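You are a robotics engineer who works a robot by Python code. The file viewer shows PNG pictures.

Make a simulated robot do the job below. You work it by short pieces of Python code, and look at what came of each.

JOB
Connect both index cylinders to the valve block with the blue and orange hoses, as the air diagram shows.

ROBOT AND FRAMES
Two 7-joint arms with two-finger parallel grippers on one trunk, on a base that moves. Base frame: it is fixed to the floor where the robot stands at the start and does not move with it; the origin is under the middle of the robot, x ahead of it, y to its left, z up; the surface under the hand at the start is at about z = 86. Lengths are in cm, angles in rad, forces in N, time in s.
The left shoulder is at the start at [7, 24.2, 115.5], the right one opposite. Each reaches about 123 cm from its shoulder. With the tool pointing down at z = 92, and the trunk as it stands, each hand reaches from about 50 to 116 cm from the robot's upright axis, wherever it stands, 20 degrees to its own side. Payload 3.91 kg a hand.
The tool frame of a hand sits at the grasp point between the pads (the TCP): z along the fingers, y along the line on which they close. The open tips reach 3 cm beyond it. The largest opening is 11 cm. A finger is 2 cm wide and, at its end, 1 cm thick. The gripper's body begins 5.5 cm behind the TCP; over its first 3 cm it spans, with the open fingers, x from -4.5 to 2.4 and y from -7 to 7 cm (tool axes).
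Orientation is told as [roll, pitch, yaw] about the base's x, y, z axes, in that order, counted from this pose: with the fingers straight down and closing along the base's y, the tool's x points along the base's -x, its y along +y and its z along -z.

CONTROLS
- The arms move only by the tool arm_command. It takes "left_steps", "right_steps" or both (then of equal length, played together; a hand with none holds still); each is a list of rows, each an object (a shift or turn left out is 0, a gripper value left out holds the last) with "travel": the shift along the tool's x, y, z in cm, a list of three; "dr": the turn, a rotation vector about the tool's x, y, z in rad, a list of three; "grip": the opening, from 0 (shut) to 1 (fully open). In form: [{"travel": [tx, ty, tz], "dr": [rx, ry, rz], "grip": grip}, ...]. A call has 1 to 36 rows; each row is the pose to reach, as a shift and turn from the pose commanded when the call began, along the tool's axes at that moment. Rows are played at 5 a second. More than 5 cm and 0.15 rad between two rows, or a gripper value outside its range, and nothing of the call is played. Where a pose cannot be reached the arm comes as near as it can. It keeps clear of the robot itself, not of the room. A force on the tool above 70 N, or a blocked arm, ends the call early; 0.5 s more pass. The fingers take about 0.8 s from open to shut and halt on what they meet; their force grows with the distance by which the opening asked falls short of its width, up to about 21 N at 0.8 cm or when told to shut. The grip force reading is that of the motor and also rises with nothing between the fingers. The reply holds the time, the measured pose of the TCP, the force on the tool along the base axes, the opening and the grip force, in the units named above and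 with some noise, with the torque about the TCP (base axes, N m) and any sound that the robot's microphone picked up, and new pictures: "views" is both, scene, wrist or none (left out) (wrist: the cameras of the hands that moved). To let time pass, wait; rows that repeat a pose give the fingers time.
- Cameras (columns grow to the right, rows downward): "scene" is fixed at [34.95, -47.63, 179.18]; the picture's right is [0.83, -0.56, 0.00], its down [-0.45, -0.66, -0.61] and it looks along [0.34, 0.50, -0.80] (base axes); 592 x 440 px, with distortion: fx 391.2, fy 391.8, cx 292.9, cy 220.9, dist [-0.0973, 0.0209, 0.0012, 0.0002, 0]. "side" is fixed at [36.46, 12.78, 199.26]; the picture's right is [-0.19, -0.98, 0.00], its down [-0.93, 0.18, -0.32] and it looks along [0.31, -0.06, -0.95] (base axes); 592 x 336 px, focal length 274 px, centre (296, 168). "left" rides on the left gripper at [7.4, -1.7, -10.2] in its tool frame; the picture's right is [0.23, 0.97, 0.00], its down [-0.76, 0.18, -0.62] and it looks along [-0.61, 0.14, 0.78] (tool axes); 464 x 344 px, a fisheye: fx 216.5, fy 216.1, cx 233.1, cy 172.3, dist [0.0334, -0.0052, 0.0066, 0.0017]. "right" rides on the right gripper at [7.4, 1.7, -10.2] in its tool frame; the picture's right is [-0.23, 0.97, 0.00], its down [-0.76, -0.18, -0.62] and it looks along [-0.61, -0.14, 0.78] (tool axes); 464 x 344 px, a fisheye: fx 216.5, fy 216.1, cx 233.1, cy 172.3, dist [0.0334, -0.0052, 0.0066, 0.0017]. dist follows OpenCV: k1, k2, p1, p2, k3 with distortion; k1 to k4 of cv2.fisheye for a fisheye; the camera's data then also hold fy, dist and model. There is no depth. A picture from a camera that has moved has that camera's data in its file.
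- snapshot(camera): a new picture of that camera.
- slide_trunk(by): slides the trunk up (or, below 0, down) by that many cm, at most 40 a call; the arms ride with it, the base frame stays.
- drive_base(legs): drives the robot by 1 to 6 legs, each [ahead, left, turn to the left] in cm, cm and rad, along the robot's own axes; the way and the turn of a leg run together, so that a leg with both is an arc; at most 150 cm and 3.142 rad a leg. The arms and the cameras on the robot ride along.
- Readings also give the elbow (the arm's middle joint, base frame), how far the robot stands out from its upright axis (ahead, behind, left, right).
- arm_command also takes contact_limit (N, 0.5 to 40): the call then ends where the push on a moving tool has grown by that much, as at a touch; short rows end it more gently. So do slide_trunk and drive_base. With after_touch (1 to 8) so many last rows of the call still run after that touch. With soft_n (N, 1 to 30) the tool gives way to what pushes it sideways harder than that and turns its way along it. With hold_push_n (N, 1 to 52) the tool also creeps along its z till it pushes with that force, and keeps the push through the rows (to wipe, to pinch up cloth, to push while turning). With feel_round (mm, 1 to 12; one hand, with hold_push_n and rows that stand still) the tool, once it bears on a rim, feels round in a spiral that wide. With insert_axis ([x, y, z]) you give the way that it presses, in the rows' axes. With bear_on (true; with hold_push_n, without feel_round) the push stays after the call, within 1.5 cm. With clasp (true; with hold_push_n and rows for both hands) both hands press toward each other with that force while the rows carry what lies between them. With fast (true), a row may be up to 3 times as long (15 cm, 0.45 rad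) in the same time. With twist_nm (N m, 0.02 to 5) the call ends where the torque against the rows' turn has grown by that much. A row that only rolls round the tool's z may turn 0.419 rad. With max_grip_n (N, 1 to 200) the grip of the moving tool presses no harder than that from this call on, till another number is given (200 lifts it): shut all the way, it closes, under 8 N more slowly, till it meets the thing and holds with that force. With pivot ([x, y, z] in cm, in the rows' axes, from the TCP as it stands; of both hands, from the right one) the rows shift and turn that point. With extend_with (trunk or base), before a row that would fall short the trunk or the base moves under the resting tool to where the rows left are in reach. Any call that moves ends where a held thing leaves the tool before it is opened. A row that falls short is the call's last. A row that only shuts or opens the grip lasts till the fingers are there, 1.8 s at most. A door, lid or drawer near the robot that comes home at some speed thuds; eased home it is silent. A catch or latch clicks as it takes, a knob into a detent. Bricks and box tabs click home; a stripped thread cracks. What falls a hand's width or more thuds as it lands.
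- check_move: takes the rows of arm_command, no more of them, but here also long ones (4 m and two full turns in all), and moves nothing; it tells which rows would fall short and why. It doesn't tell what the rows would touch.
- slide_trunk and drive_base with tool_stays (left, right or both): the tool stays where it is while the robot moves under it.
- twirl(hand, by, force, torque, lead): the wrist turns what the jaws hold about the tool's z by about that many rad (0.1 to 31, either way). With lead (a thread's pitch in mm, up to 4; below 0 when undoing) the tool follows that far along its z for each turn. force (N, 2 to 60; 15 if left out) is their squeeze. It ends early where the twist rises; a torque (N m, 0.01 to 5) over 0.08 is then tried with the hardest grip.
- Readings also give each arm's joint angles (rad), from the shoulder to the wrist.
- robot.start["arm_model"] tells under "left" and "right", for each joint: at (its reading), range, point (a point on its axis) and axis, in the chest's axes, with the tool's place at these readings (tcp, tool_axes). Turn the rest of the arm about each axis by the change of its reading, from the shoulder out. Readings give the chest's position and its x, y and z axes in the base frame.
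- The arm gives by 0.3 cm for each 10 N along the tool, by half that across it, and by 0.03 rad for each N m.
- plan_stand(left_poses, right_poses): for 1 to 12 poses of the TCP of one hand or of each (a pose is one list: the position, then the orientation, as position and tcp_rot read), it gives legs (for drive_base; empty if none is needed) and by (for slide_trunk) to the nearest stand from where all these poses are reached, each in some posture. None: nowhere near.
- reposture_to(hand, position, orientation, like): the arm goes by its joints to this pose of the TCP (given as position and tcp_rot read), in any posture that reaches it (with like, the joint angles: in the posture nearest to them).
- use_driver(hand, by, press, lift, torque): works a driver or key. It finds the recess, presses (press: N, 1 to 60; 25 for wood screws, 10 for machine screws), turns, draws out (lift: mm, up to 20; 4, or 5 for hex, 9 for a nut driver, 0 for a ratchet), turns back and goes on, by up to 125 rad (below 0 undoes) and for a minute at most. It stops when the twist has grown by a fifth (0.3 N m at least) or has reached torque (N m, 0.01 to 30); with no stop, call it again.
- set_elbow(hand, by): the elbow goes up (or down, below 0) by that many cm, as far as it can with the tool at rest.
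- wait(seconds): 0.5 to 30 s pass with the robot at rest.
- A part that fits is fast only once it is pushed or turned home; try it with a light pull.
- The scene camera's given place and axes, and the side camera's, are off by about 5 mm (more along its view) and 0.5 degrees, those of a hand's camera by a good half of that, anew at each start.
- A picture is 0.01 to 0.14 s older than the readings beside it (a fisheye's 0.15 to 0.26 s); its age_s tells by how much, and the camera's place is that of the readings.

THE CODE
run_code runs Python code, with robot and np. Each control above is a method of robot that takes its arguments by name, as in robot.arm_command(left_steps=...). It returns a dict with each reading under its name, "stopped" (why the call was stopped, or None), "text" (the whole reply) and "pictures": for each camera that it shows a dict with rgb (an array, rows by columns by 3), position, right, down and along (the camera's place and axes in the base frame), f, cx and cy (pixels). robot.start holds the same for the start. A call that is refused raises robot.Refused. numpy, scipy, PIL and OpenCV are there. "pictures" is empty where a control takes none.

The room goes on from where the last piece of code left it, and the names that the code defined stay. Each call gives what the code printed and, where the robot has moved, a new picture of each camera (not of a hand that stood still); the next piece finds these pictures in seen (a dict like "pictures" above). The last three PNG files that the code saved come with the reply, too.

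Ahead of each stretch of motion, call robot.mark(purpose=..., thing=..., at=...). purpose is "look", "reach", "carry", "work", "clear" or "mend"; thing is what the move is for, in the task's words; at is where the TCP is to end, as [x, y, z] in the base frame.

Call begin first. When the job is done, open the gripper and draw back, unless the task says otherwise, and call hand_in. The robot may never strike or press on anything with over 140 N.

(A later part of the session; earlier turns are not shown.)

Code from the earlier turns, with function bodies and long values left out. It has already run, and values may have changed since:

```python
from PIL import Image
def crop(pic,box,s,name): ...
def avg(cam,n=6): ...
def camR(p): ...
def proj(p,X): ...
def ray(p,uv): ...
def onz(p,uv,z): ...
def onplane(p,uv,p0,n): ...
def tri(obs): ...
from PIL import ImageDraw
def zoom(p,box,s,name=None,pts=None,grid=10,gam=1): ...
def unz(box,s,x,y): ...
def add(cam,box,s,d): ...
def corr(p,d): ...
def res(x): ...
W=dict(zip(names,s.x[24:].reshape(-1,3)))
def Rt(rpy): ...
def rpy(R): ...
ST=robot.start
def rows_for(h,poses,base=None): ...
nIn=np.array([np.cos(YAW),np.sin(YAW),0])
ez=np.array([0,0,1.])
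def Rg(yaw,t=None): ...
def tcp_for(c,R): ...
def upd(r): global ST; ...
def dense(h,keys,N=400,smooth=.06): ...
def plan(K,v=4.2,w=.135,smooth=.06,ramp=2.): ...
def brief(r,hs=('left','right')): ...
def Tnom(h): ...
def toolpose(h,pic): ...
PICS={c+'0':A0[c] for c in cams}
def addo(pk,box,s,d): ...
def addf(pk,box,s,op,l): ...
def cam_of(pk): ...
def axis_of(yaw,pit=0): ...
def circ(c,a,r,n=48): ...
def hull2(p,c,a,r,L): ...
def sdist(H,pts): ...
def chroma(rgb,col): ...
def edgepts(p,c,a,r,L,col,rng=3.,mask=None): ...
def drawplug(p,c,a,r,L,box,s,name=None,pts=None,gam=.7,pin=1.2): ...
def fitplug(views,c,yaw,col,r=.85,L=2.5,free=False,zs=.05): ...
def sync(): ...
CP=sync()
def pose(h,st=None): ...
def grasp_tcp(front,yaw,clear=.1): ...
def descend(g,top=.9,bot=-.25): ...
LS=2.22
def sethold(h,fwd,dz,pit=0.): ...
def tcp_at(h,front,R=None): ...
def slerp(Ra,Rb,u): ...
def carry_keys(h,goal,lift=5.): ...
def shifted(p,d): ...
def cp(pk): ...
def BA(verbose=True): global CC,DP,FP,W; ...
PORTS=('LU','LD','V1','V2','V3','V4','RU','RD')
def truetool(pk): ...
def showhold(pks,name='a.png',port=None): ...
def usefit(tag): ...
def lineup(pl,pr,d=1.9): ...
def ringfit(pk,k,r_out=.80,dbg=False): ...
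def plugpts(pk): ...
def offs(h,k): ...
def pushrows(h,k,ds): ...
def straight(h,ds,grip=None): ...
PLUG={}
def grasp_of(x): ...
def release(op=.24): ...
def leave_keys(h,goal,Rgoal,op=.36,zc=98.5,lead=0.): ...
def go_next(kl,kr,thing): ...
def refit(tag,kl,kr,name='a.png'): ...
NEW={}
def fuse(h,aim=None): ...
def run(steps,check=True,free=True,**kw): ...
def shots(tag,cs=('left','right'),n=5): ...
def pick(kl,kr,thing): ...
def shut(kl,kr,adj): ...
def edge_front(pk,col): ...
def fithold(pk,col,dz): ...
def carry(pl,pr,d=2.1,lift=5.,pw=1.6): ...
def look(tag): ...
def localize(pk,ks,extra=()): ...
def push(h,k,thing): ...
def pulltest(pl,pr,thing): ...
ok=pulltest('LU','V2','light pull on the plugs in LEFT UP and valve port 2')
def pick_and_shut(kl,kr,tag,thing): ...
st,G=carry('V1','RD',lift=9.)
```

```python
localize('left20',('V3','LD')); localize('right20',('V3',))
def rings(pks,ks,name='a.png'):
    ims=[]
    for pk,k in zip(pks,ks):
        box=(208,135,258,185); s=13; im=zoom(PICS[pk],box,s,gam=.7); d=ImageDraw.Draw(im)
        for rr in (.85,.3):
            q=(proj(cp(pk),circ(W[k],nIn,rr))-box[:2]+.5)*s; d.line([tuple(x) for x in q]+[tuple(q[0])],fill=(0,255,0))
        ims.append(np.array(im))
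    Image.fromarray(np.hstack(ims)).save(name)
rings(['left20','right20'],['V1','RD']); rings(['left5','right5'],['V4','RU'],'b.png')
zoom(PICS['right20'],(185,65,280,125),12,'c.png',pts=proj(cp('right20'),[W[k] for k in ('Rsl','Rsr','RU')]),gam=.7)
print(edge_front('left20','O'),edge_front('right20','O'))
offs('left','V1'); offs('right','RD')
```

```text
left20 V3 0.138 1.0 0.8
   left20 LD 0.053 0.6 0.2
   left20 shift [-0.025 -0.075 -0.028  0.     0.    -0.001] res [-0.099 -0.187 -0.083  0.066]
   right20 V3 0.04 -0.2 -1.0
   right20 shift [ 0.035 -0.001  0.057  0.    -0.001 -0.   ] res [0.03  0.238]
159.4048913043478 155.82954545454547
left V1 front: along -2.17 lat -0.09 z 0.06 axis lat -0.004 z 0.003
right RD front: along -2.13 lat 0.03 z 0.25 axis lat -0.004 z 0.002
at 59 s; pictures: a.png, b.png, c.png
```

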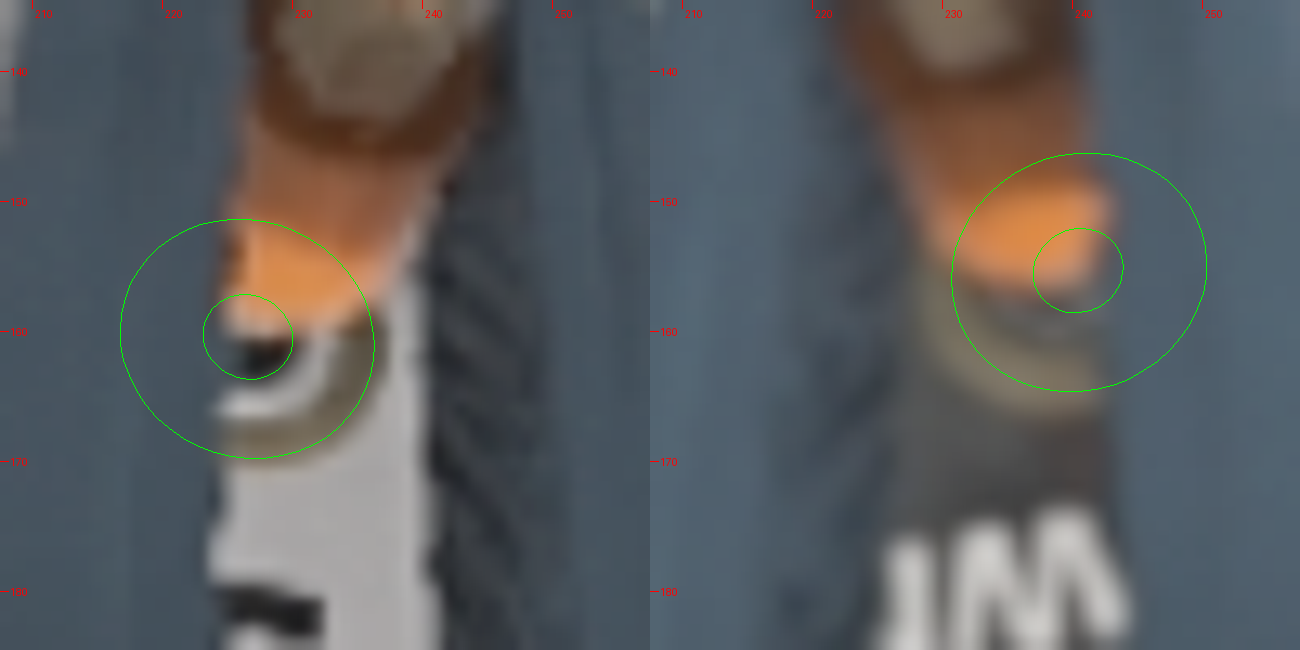

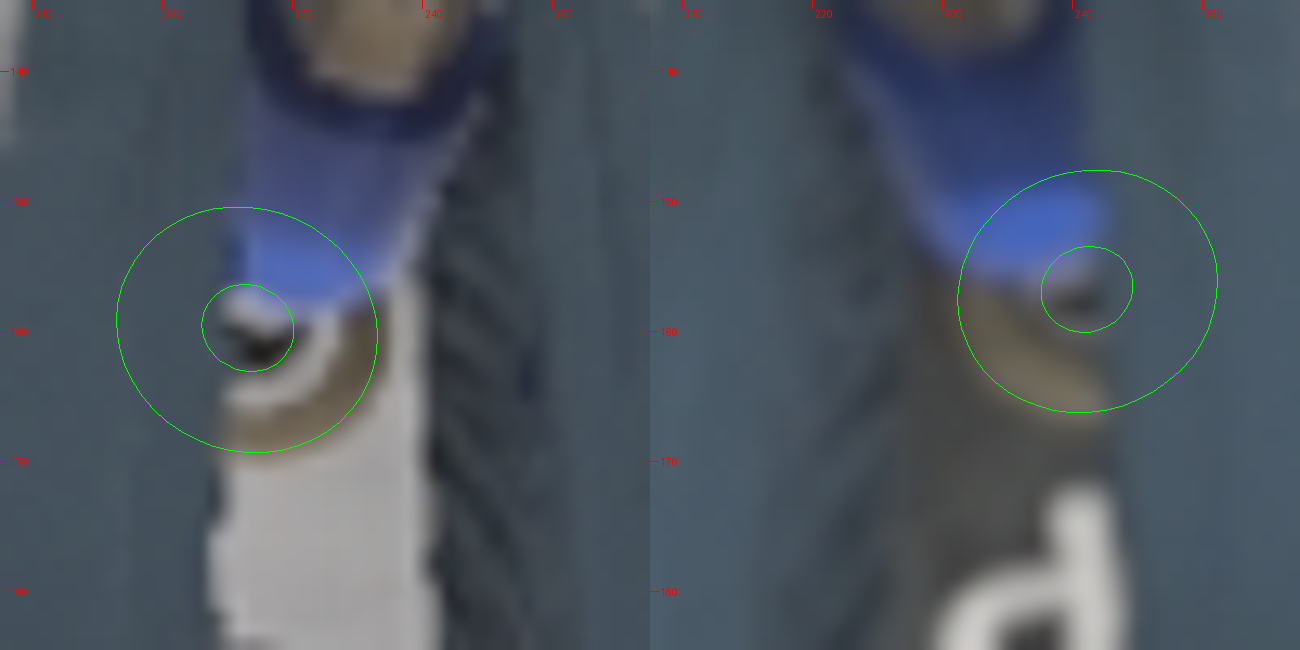

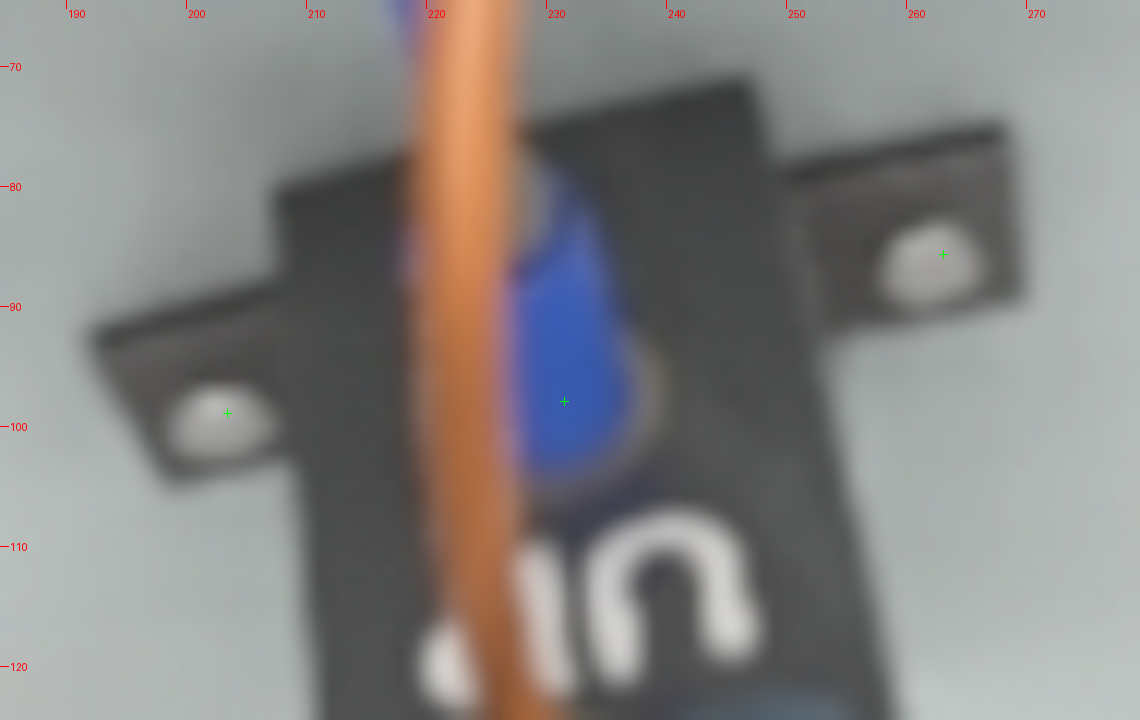

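```python
localize('right20',(),[(W['RD'],proj(cp('right20'),W['RD'])[0]+[-1.2,.9]),(W['Rsl'],unz((185,65),12,930,266)),(W['Rsr'],unz((185,65),12,221,422))])
offs('right','RD'); keep=CP['right']
r=push('left','V1','orange hose plug into valve port 1')
if r.get('heard') and 'snap' in r['heard']:
    CP['right']=keep
    r=push('right','RD','orange hose plug into RIGHT DOWN')
shots(21); showhold(['left21','right21'])
```

```text
right20 shift [-0.028  0.107 -0.029  0.     0.     0.   ] res [ 0.105 -0.032  0.235 -0.22  -0.204  0.04 ]
right RD front: along -2.18 lat 0.14 z 0.22 axis lat -0.003 z 0.002
t 62.0 stopped None
left [83.71, 3.36, 91.83] [0.003, -0.549, -0.178] F [-15.0, 0.2, -1.4] open 1.23 20.9 q [1.794, 0.541, -1.967, 1.845, 1.117, -1.042, 1.311]
HEARD snap
   left fused [83.673  3.44  91.879] [ 0.003 -0.55  -0.178] minus aim [-0.412  0.088  0.003]
left V1 front: along 0.00 lat 0.01 z -0.03 axis lat -0.005 z -0.009
t 64.6 stopped None
right [78.44, -26.77, 98.28] [0.0, -0.545, -0.168] F [-18.7, -0.1, 0.4] open 1.24 21.3 q [2.03, 0.894, -2.133, 2.039, -1.97, 1.131, -1.724]
HEARD snap
   right fused [ 78.386 -26.787  98.325] [ 0.    -0.545 -0.168] minus aim [-0.459  0.031  0.094]
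right RD front: along -0.05 lat -0.03 z 0.05 axis lat 0.003 z -0.014
at 65 s; pictures: scene, right, left, side, a.png
```

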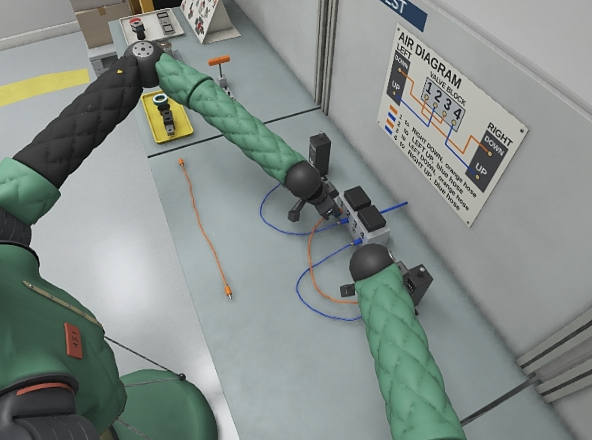

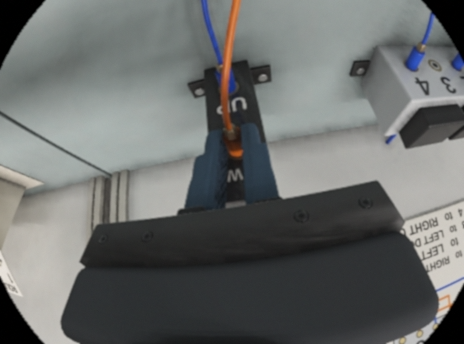

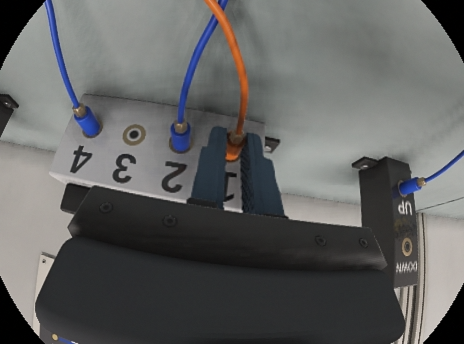

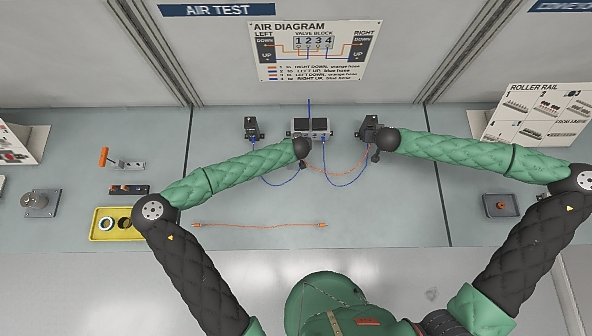

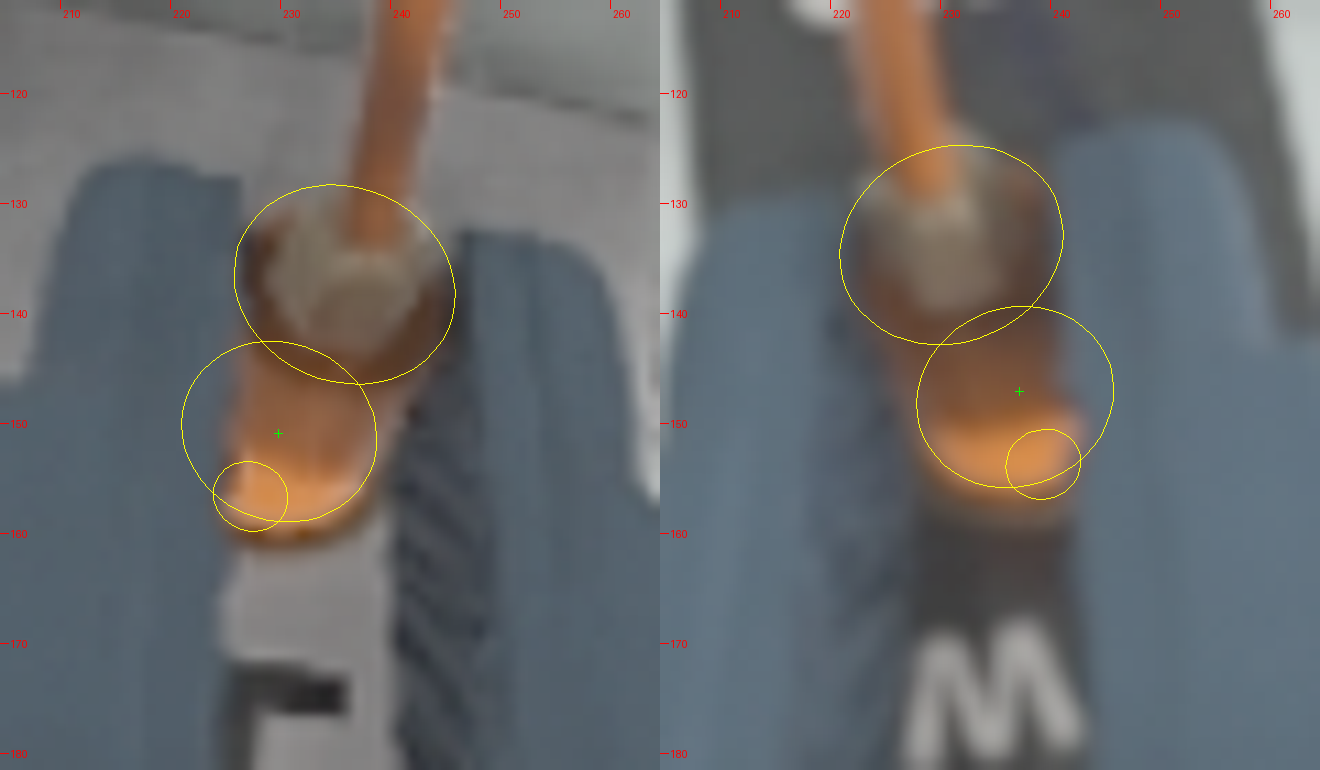

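```python
ok=pulltest('V1','RD','light pull on the plugs in valve port 1 and RIGHT DOWN')
if ok:
    r=go_next('O2L','O2R','both plugs of the second orange hose')
    shots(22); refit(22,'O2L','O2R')
    shots(22,('scene','side')); zoom(PICS['side22'],(230,110,400,200),8,'b.png')
```

```text
t 65.7 stopped None
left [83.6, 3.47, 91.71] [0.002, -0.566, -0.178] F [6.0, -5.6, 0.2] open 1.23 20.9 q [1.794, 0.546, -1.974, 1.861, 1.086, -1.035, 1.335]
right [78.36, -26.77, 98.24] [0.004, -0.566, -0.169] F [7.6, -1.2, 1.0] open 1.24 20.7 q [2.028, 0.904, -2.133, 2.063, -2.011, 1.133, -1.696]
   left fused [83.606  3.479 91.726] [ 0.002 -0.565 -0.178] minus aim [ 0.719 -0.09  -0.153]
   right fused [ 78.293 -26.776  98.216] [ 0.003 -0.567 -0.169] minus aim [ 0.78  -0.14  -0.109]
left pull 6.9 moved -0.08
left V1 front: along -0.03 lat 0.03 z -0.14 axis lat -0.006 z 0.007
right pull 7.7 moved -0.09
right RD front: along -0.09 lat -0.03 z 0.00 axis lat 0.004 z 0.009
t 67.3 stopped None
left [83.54, 3.35, 91.71] [0.001, -0.565, -0.178] F [-0.2, -0.3, -0.5] open 2.62 0.1 q [1.792, 0.543, -1.972, 1.854, 1.089, -1.035, 1.332]
right [78.29, -26.92, 98.21] [0.004, -0.567, -0.167] F [0.0, 1.1, -0.6] open 2.62 0.0 q [2.026, 0.906, -2.133, 2.058, -2.012, 1.127, -1.702]
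   left fused [83.606  3.394 91.727] [ 0.001 -0.565 -0.178] minus aim [ 0.    -0.085  0.   ]
   right fused [ 78.275 -26.884  98.197] [ 0.004 -0.568 -0.167] minus aim [-0.018 -0.108 -0.02 ]
17
t 72.1 stopped None
left [55.82, 45.84, 92.97] [0.009, -0.558, 1.397] F [-0.3, -0.5, 0.1] open 3.96 0.0 q [1.939, 1.288, -2.107, 2.332, 1.148, -1.796, 2.417]
right [48.47, 4.14, 92.7] [-0.011, -0.565, -1.746] F [0.5, -0.6, -1.2] open 3.94 0.0 q [1.854, 0.199, -1.941, 2.126, -1.244, 1.67, 0.428]
   left fused [56.006 45.864 92.812] [ 0.008 -0.558  1.396] minus aim [-0.346 -0.046  0.299]
   right fused [48.444  4.044 92.623] [-0.01  -0.566 -1.746] minus aim [0.008 0.146 0.111]
O2L [57.062 49.428 86.689  1.4    0.682  2.22 ] was [57.008 49.642 86.668  1.397] 0.69 53
O2R [47.743  0.039 86.689 -1.769  0.674  2.22 ] was [47.754  0.17  86.881 -1.752] 0.84 51
at 72 s; pictures: scene, right, left, side, a.png, b.png
```

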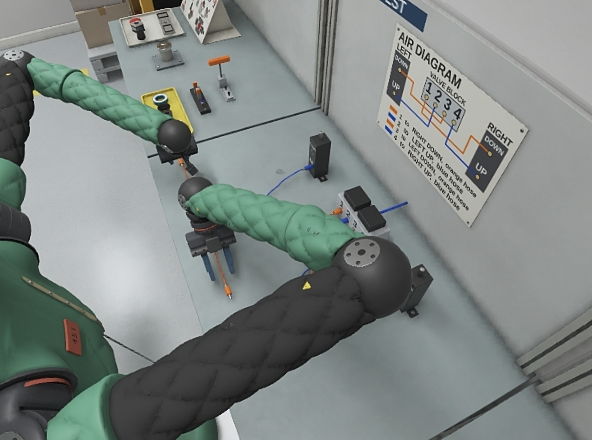

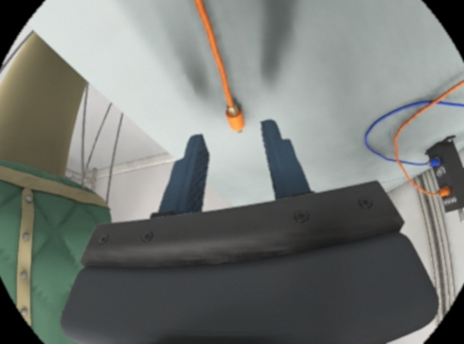

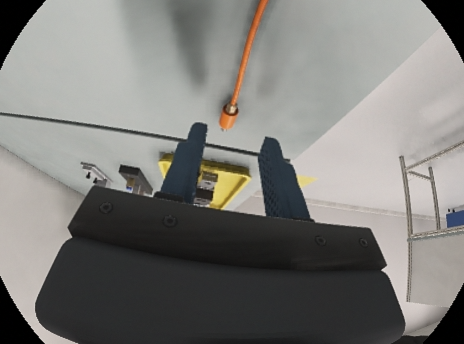

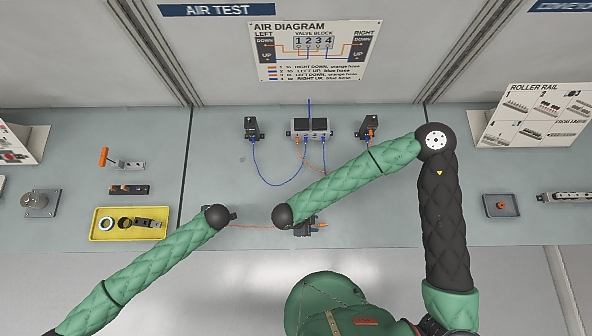

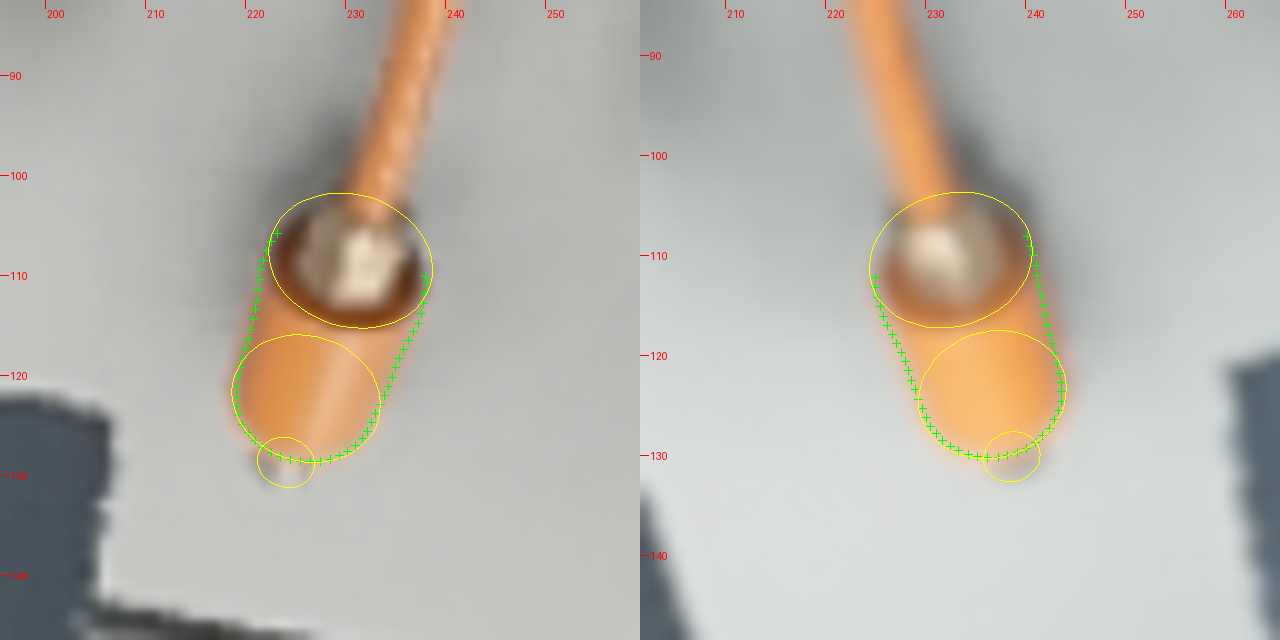

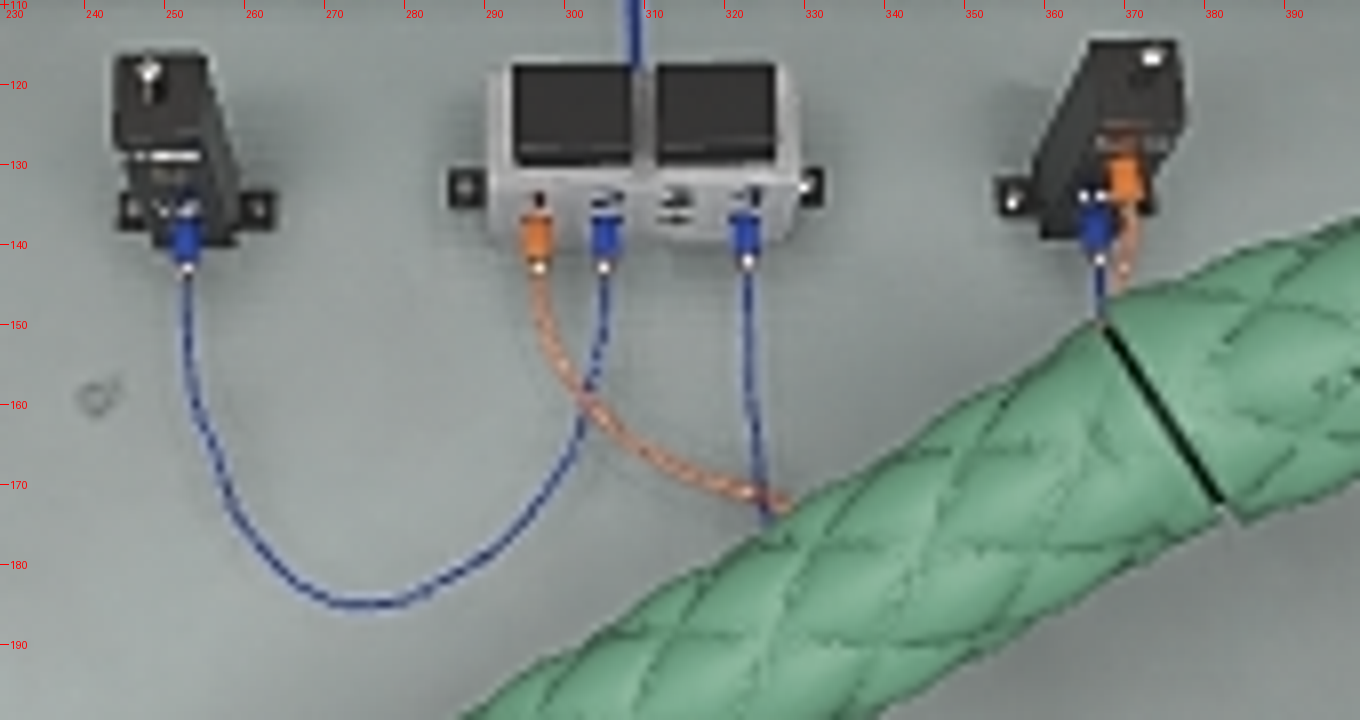

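```python
CP['left']=fuse('left'); CP['right']=fuse('right'); print(CP['left'][0],CP['right'][0])
shots(22); refit(22,'O2L','O2R','c.png')
ok=pick_and_shut('O2L','O2R',23,'both plugs of the second orange hose')
if ok: print(edge_front('left24','O'),edge_front('right24','O'))
```

```text
[55.833 45.841 92.961] [48.448  4.117 92.678]
O2L [56.909 49.644 86.689  1.399  0.687  2.22 ] was [57.008 49.642 86.668  1.397] 0.57 52
O2R [47.723  0.027 86.689 -1.77   0.679  2.22 ] was [47.754  0.17  86.881 -1.752] 0.69 51
t 75.1 stopped stopped in row 7 (right hand): the force on the tool changed by as much as was asked; the commanded pose now lies on the row's line, as far along as the tool got
left [56.67, 48.05, 89.17] [0.002, -0.556, 1.399] F [-0.4, 0.0, -0.5] open 3.03 0.2 q [1.899, 1.304, -2.152, 2.29, 1.072, -1.728, 2.396]
right [48.0, 1.68, 89.14] [0.002, -0.558, -1.776] F [-0.6, 0.0, 1.3] open 3.08 0.3 q [1.82, 0.227, -1.998, 2.155, -1.311, 1.627, 0.461]
   left fused [56.677 48.083 89.187] [ 0.004 -0.557  1.398] minus aim [0.053 0.084 0.067]
   right fused [48.024  1.705 89.183] [ 0.002 -0.559 -1.777] minus aim [-0.028  0.04   0.063]
O2L [56.971 49.844 86.689  1.402  0.689  2.22 ] was [56.909 49.644 86.689  1.399] 0.64 61
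O2R [47.591 -0.116 86.689 -1.763  0.684  2.22 ] was [47.723  0.027 86.689 -1.77 ] 0.58 62
left fwd 2.894996591550783 lat 0.0030407221547725 dz -2.498022026079255
right fwd 2.979907329322491 lat -0.04360014021563575 dz -2.4939460536554634
t 76.0 stopped None
left [56.69, 47.99, 89.13] [0.0, -0.563, 1.401] F [0.6, 0.5, -0.2] open 1.28 21.0 q [1.897, 1.302, -2.152, 2.292, 1.066, -1.731, 2.402]
right [47.99, 1.61, 89.2] [0.0, -0.56, -1.778] F [-0.1, -0.6, 0.6] open 1.27 21.1 q [1.82, 0.227, -1.998, 2.157, -1.309, 1.627, 0.463]
   left fused [56.665 48.038 89.157] [-0.    -0.564  1.401] minus aim [-0.012 -0.046 -0.031]
   right fused [48.009  1.668 89.217] [-0.001 -0.561 -1.778] minus aim [-0.015 -0.037 -0.006]
left24 fwd 2.74 dz -2.48
right24 fwd 3.15 dz -2.54
157.41261061946904 156.15225563909775
at 76 s; pictures: scene, right, left, side, c.png, b.png, a.png
```

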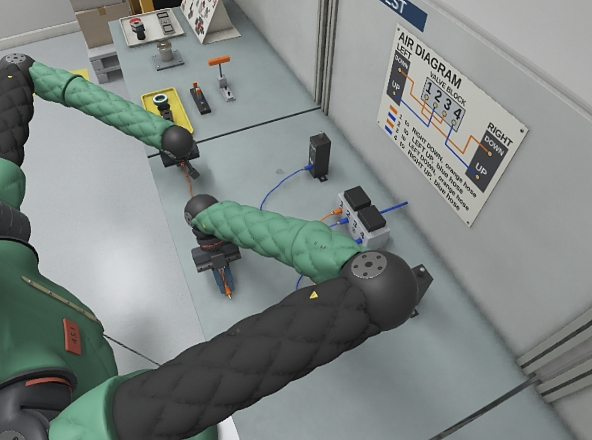

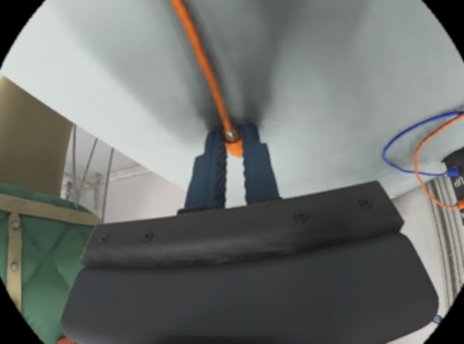

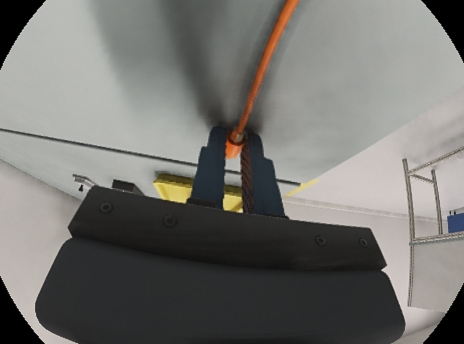

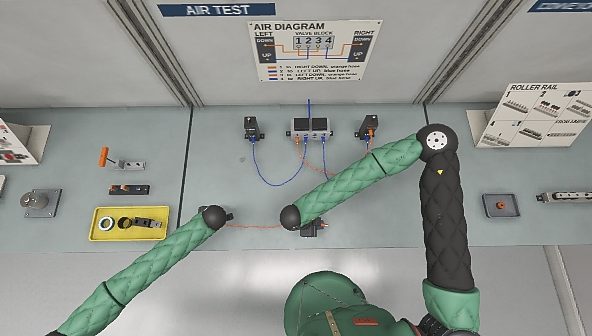

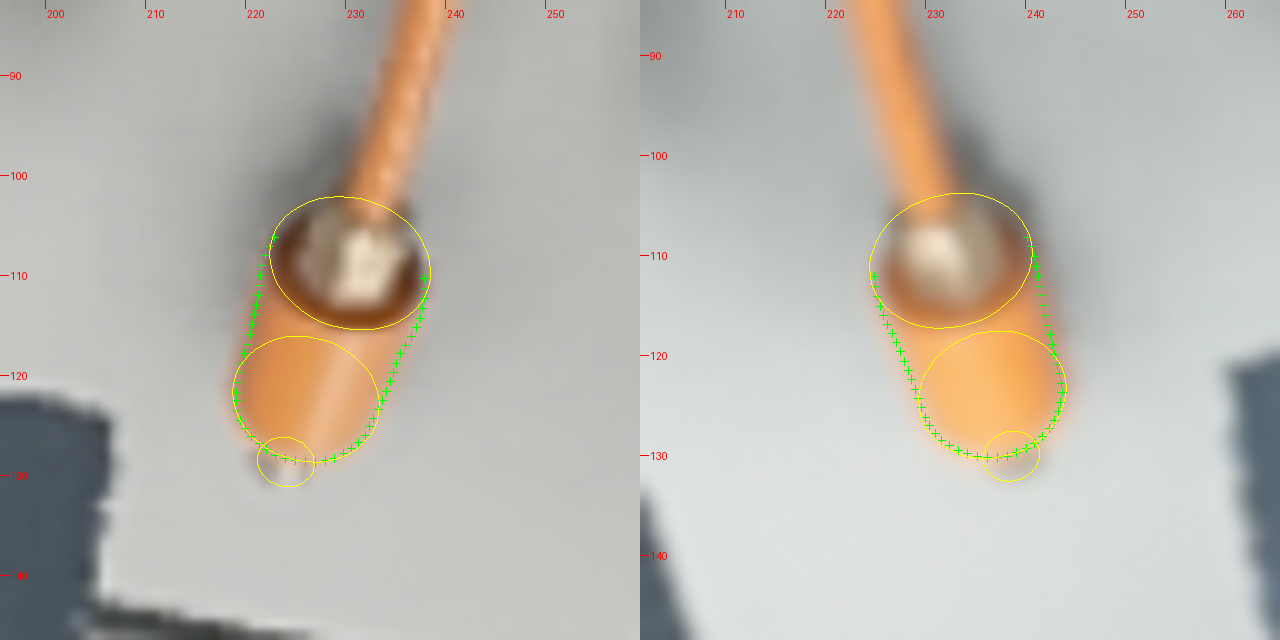

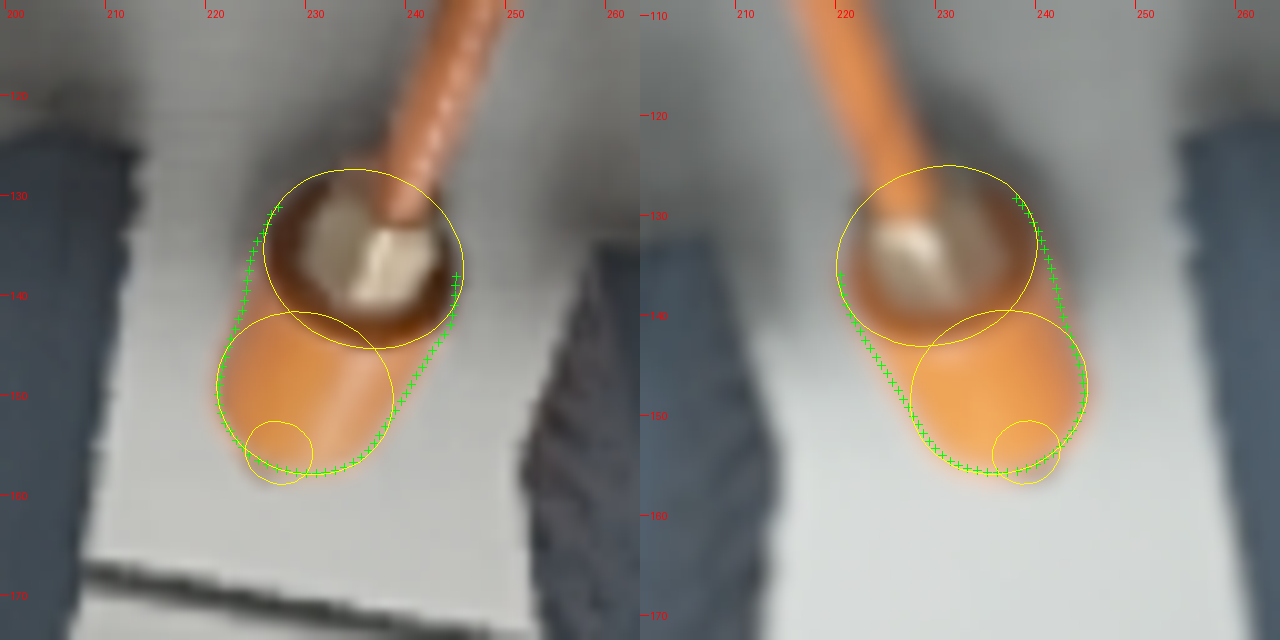

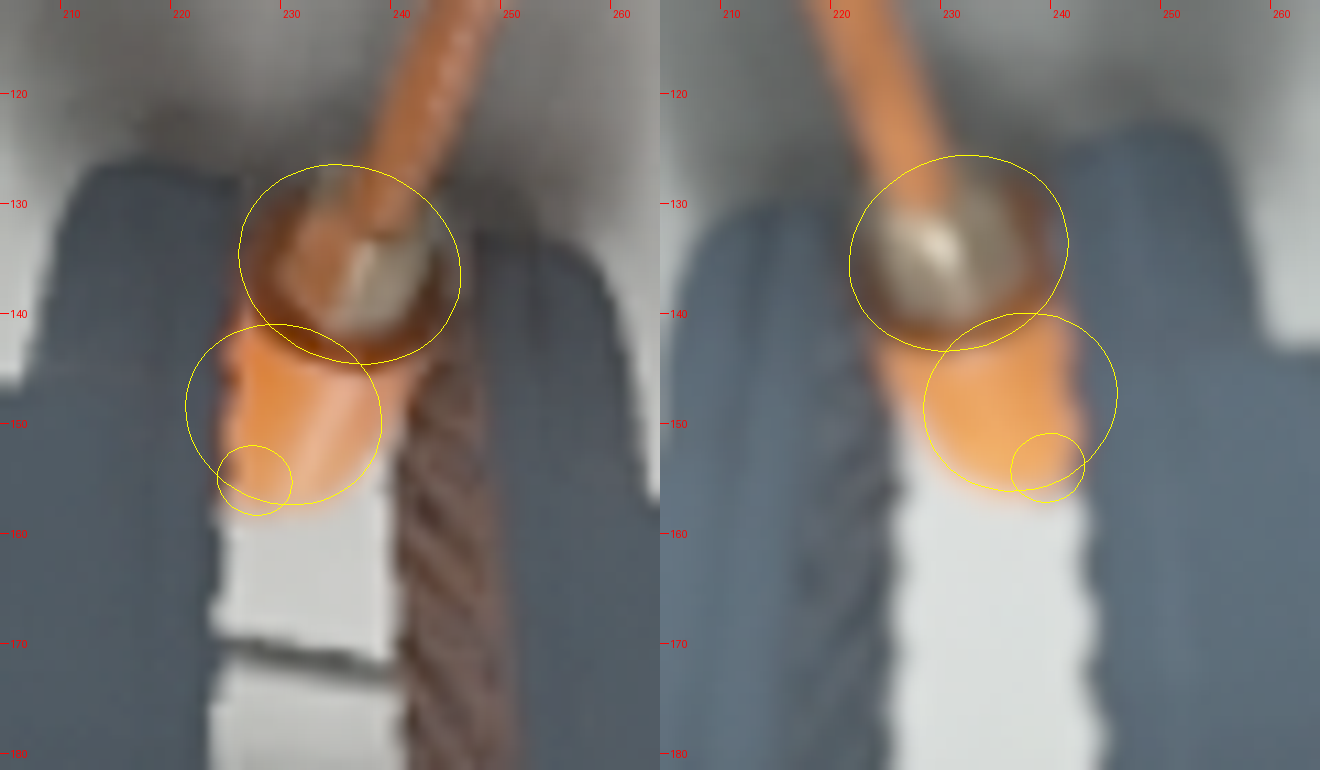

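```python
sethold('left',2.72,-2.46); sethold('right',2.95,-2.46)
st,G=carry('LD','V3',lift=9.); print(len(st['left_steps']))
robot.mark(purpose='carry',thing='orange hose to LEFT DOWN and valve port 3',at=[float(x) for x in G['left']])
r=run(st); shots(25)
zoom(PICS['left25'],(180,60,300,185),9,'a.png',pts=proj(cp('left25'),[W[k] for k in PORTS+('Lsl','Lsr')]),gam=.7)
zoom(PICS['right25'],(150,100,345,200),7,'b.png',pts=proj(cp('right25'),[W[k] for k in PORTS+('Vsr',)]),gam=.7)
rings(['left25','right25'],['LD','V3'],'c.png')
print(edge_front('left25','O'),edge_front('right25','O')); offs('left','LD'); offs('right','V3')
```

```text
19
t 80.2 stopped None
left [84.98, 22.9, 98.47] [-0.007, -0.566, -0.165] F [-0.2, 0.0, -0.1] open 1.28 21.4 q [1.89, 0.857, -1.99, 1.897, 1.223, -0.981, 1.012]
right [80.07, -3.59, 91.88] [0.007, -0.555, -0.177] F [0.3, -0.4, -0.7] open 1.27 20.9 q [1.874, 0.471, -2.072, 1.911, -2.037, 1.18, -1.377]
   left fused [85.008 22.858 98.359] [-0.006 -0.567 -0.166] minus aim [0.033 0.114 0.112]
   right fused [80.08  -3.632 91.904] [ 0.006 -0.556 -0.177] minus aim [-0.119  0.076 -0.038]
157.85960144927537 156.31354166666668
left LD front: along -2.07 lat 0.11 z 0.13 axis lat 0.002 z 0.008
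right V3 front: along -2.24 lat 0.06 z -0.05 axis lat -0.002 z -0.003
at 80 s; pictures: scene, right, left, side, a.png, b.png, c.png
```

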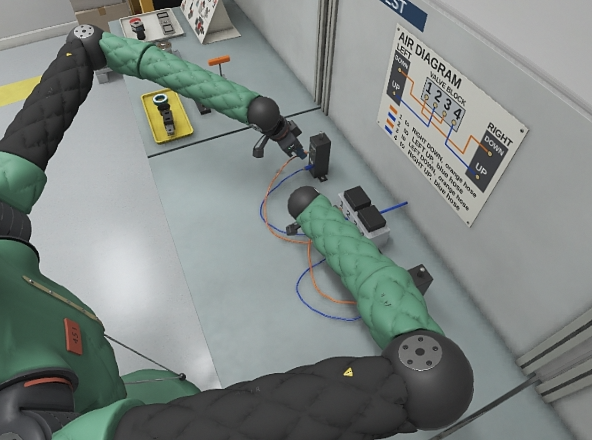

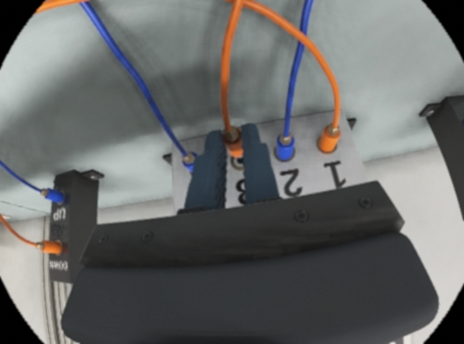

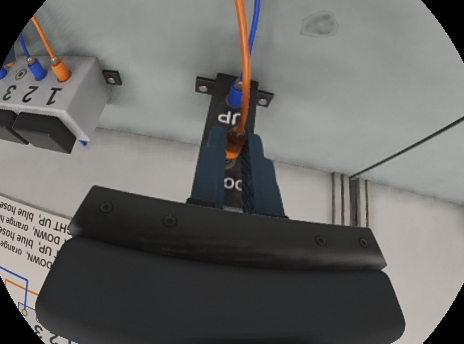

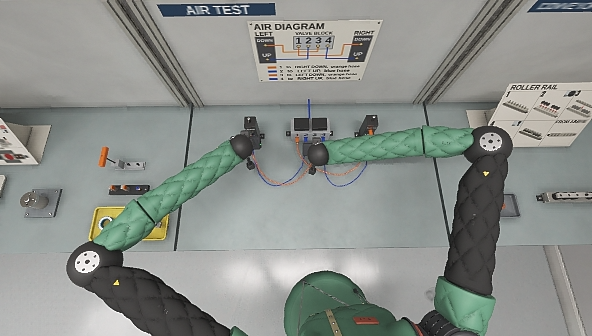

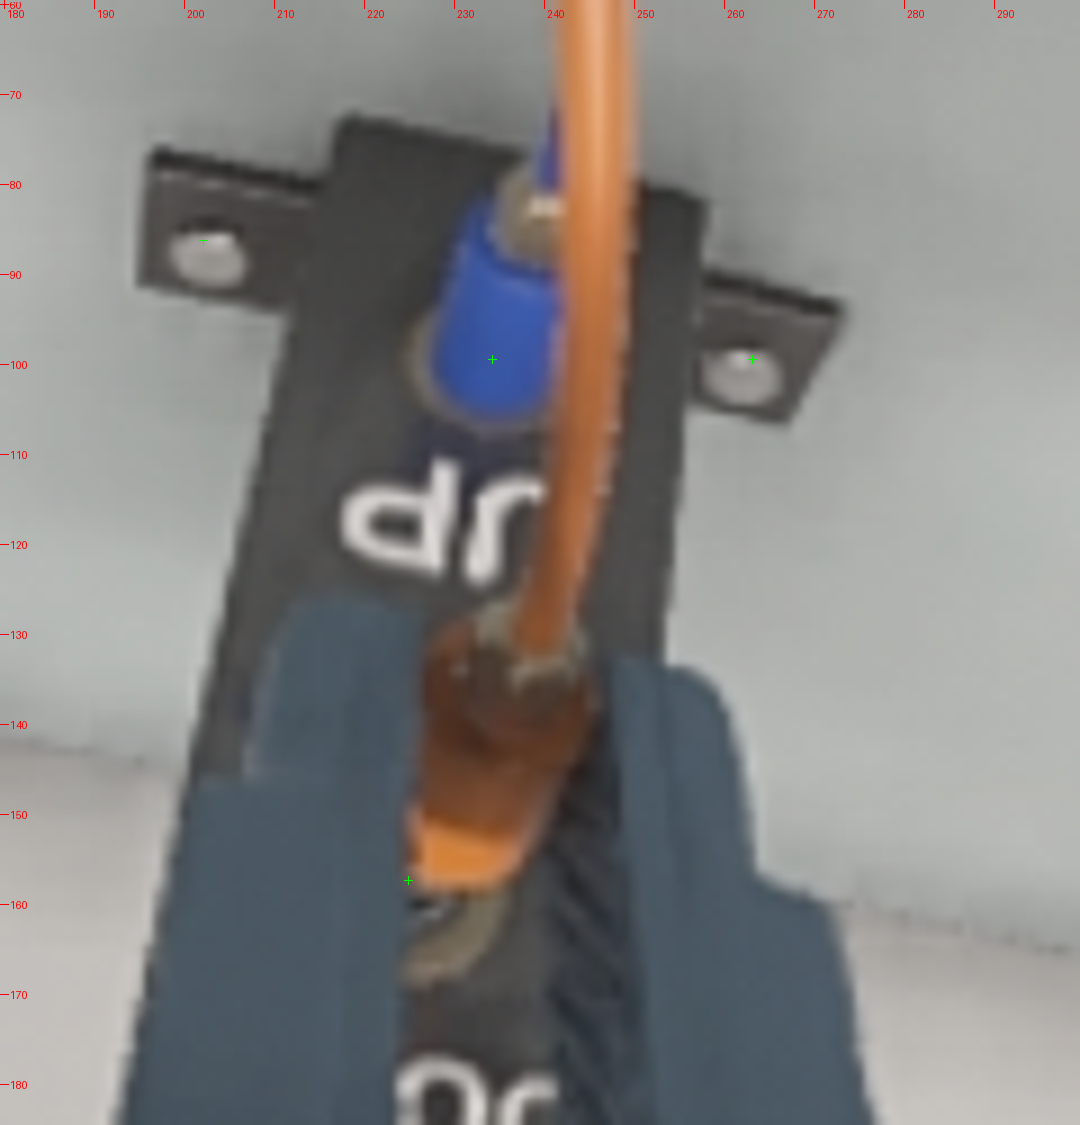

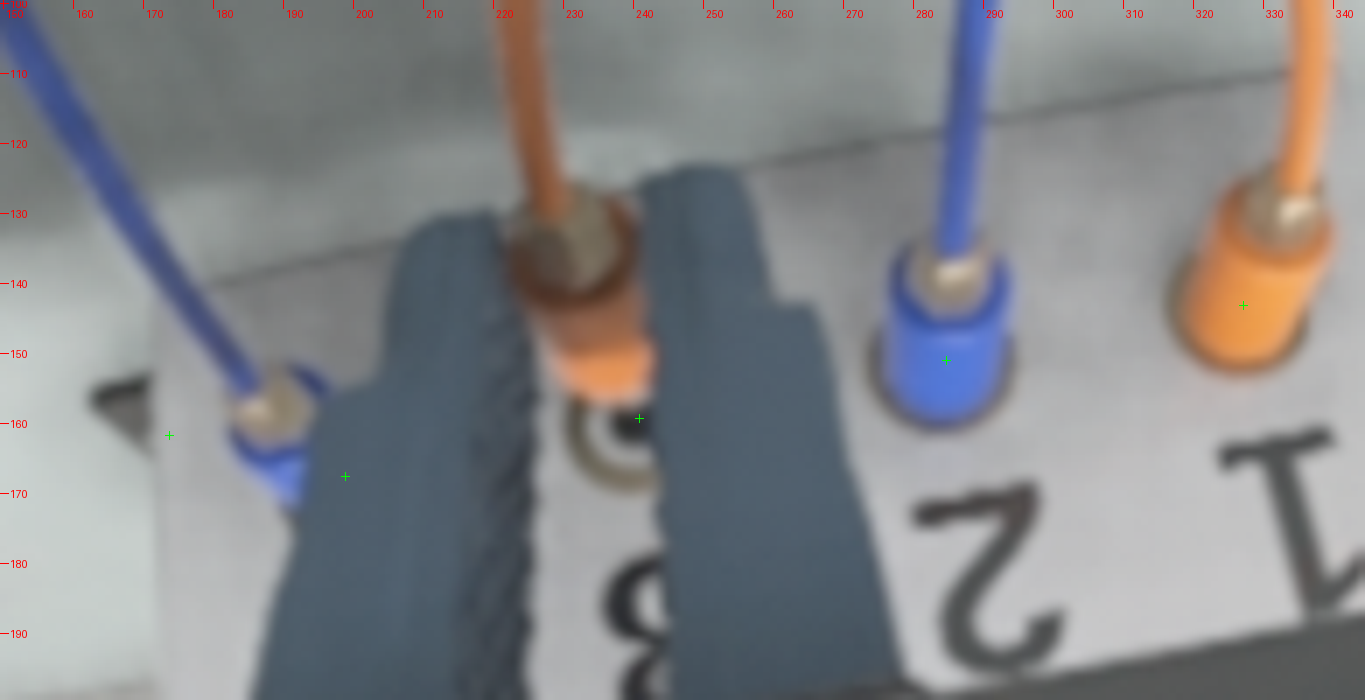

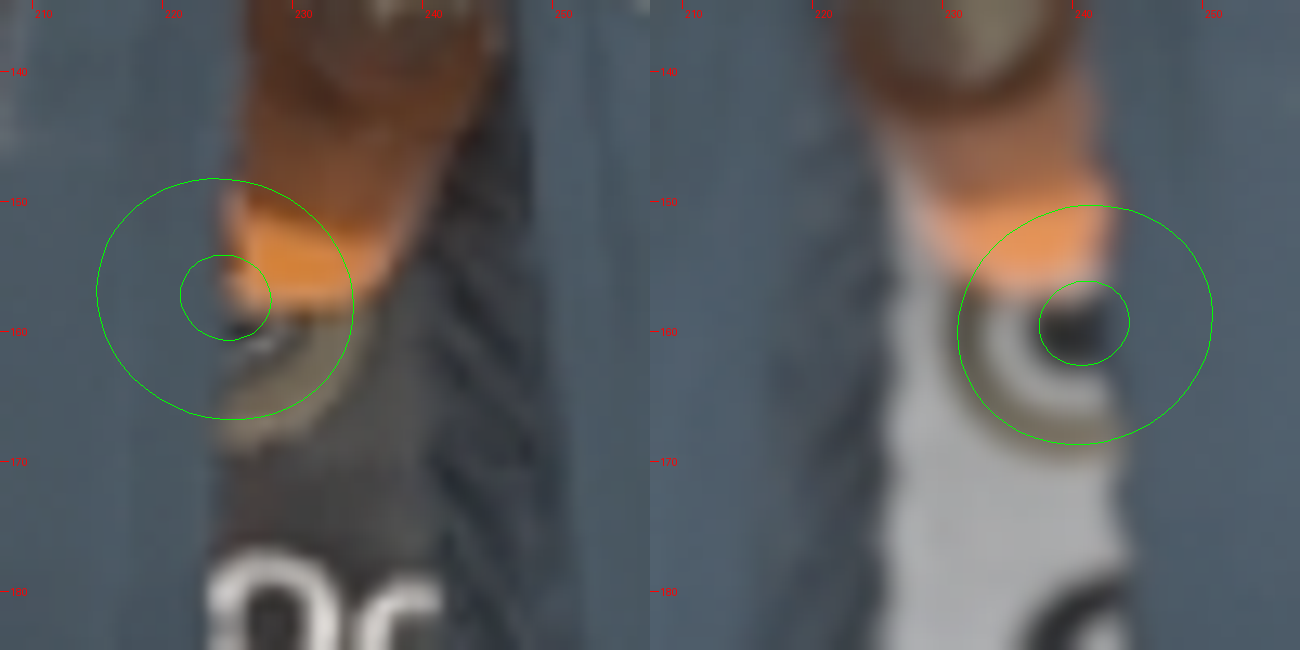

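```python
localize('left25',(),[(W['LD'],proj(cp('left25'),W['LD'])[0]+[.1,1.2]),(W['LU'],proj(cp('left25'),W['LU'])[0]+[-.2,.6])])
localize('right25',(),[(W['V3'],proj(cp('right25'),W['V3'])[0]+[-.4,.6]),(W['V2'],proj(cp('right25'),W['V2'])[0]+[-.6,.6])])
offs('left','LD'); offs('right','V3'); keep=CP['right']
r=push('left','LD','orange hose plug into LEFT DOWN')
if r.get('heard') and 'snap' in r['heard']:
    CP['right']=keep
    r=push('right','V3','orange hose plug into valve port 3')
shots(26); showhold(['left26','right26'])
```

```text
left25 shift [-0.014 -0.007 -0.07   0.     0.    -0.   ] res [-0.14  -0.296  0.161  0.121]
   right25 shift [-0.012  0.045 -0.028  0.     0.     0.   ] res [-0.047 -0.055  0.133 -0.05 ]
left LD front: along -2.08 lat 0.10 z 0.06 axis lat 0.002 z 0.008
right V3 front: along -2.26 lat 0.11 z -0.08 axis lat -0.002 z -0.003
t 82.8 stopped None
left [86.9, 22.37, 98.3] [-0.003, -0.554, -0.165] F [-15.6, 5.4, -0.2] open 1.28 21.2 q [1.873, 0.822, -1.977, 1.838, 1.253, -0.983, 0.981]
HEARD snap
   left fused [86.938 22.397 98.293] [-0.003 -0.553 -0.165] minus aim [-0.533  0.076  0.068]
left LD front: along -0.12 lat -0.00 z 0.03 axis lat 0.004 z -0.005
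t 85.4 stopped None
right [82.22, -4.13, 91.98] [0.004, -0.547, -0.17] F [-16.0, -0.6, -2.6] open 1.27 21.2 q [1.864, 0.469, -2.068, 1.854, -2.012, 1.155, -1.438]
HEARD snap
   right fused [82.214 -4.102 92.007] [ 0.004 -0.548 -0.169] minus aim [-0.505  0.048  0.056]
right V3 front: along -0.07 lat -0.02 z 0.03 axis lat 0.005 z -0.010
at 85 s; pictures: scene, right, left, side, a.png
```

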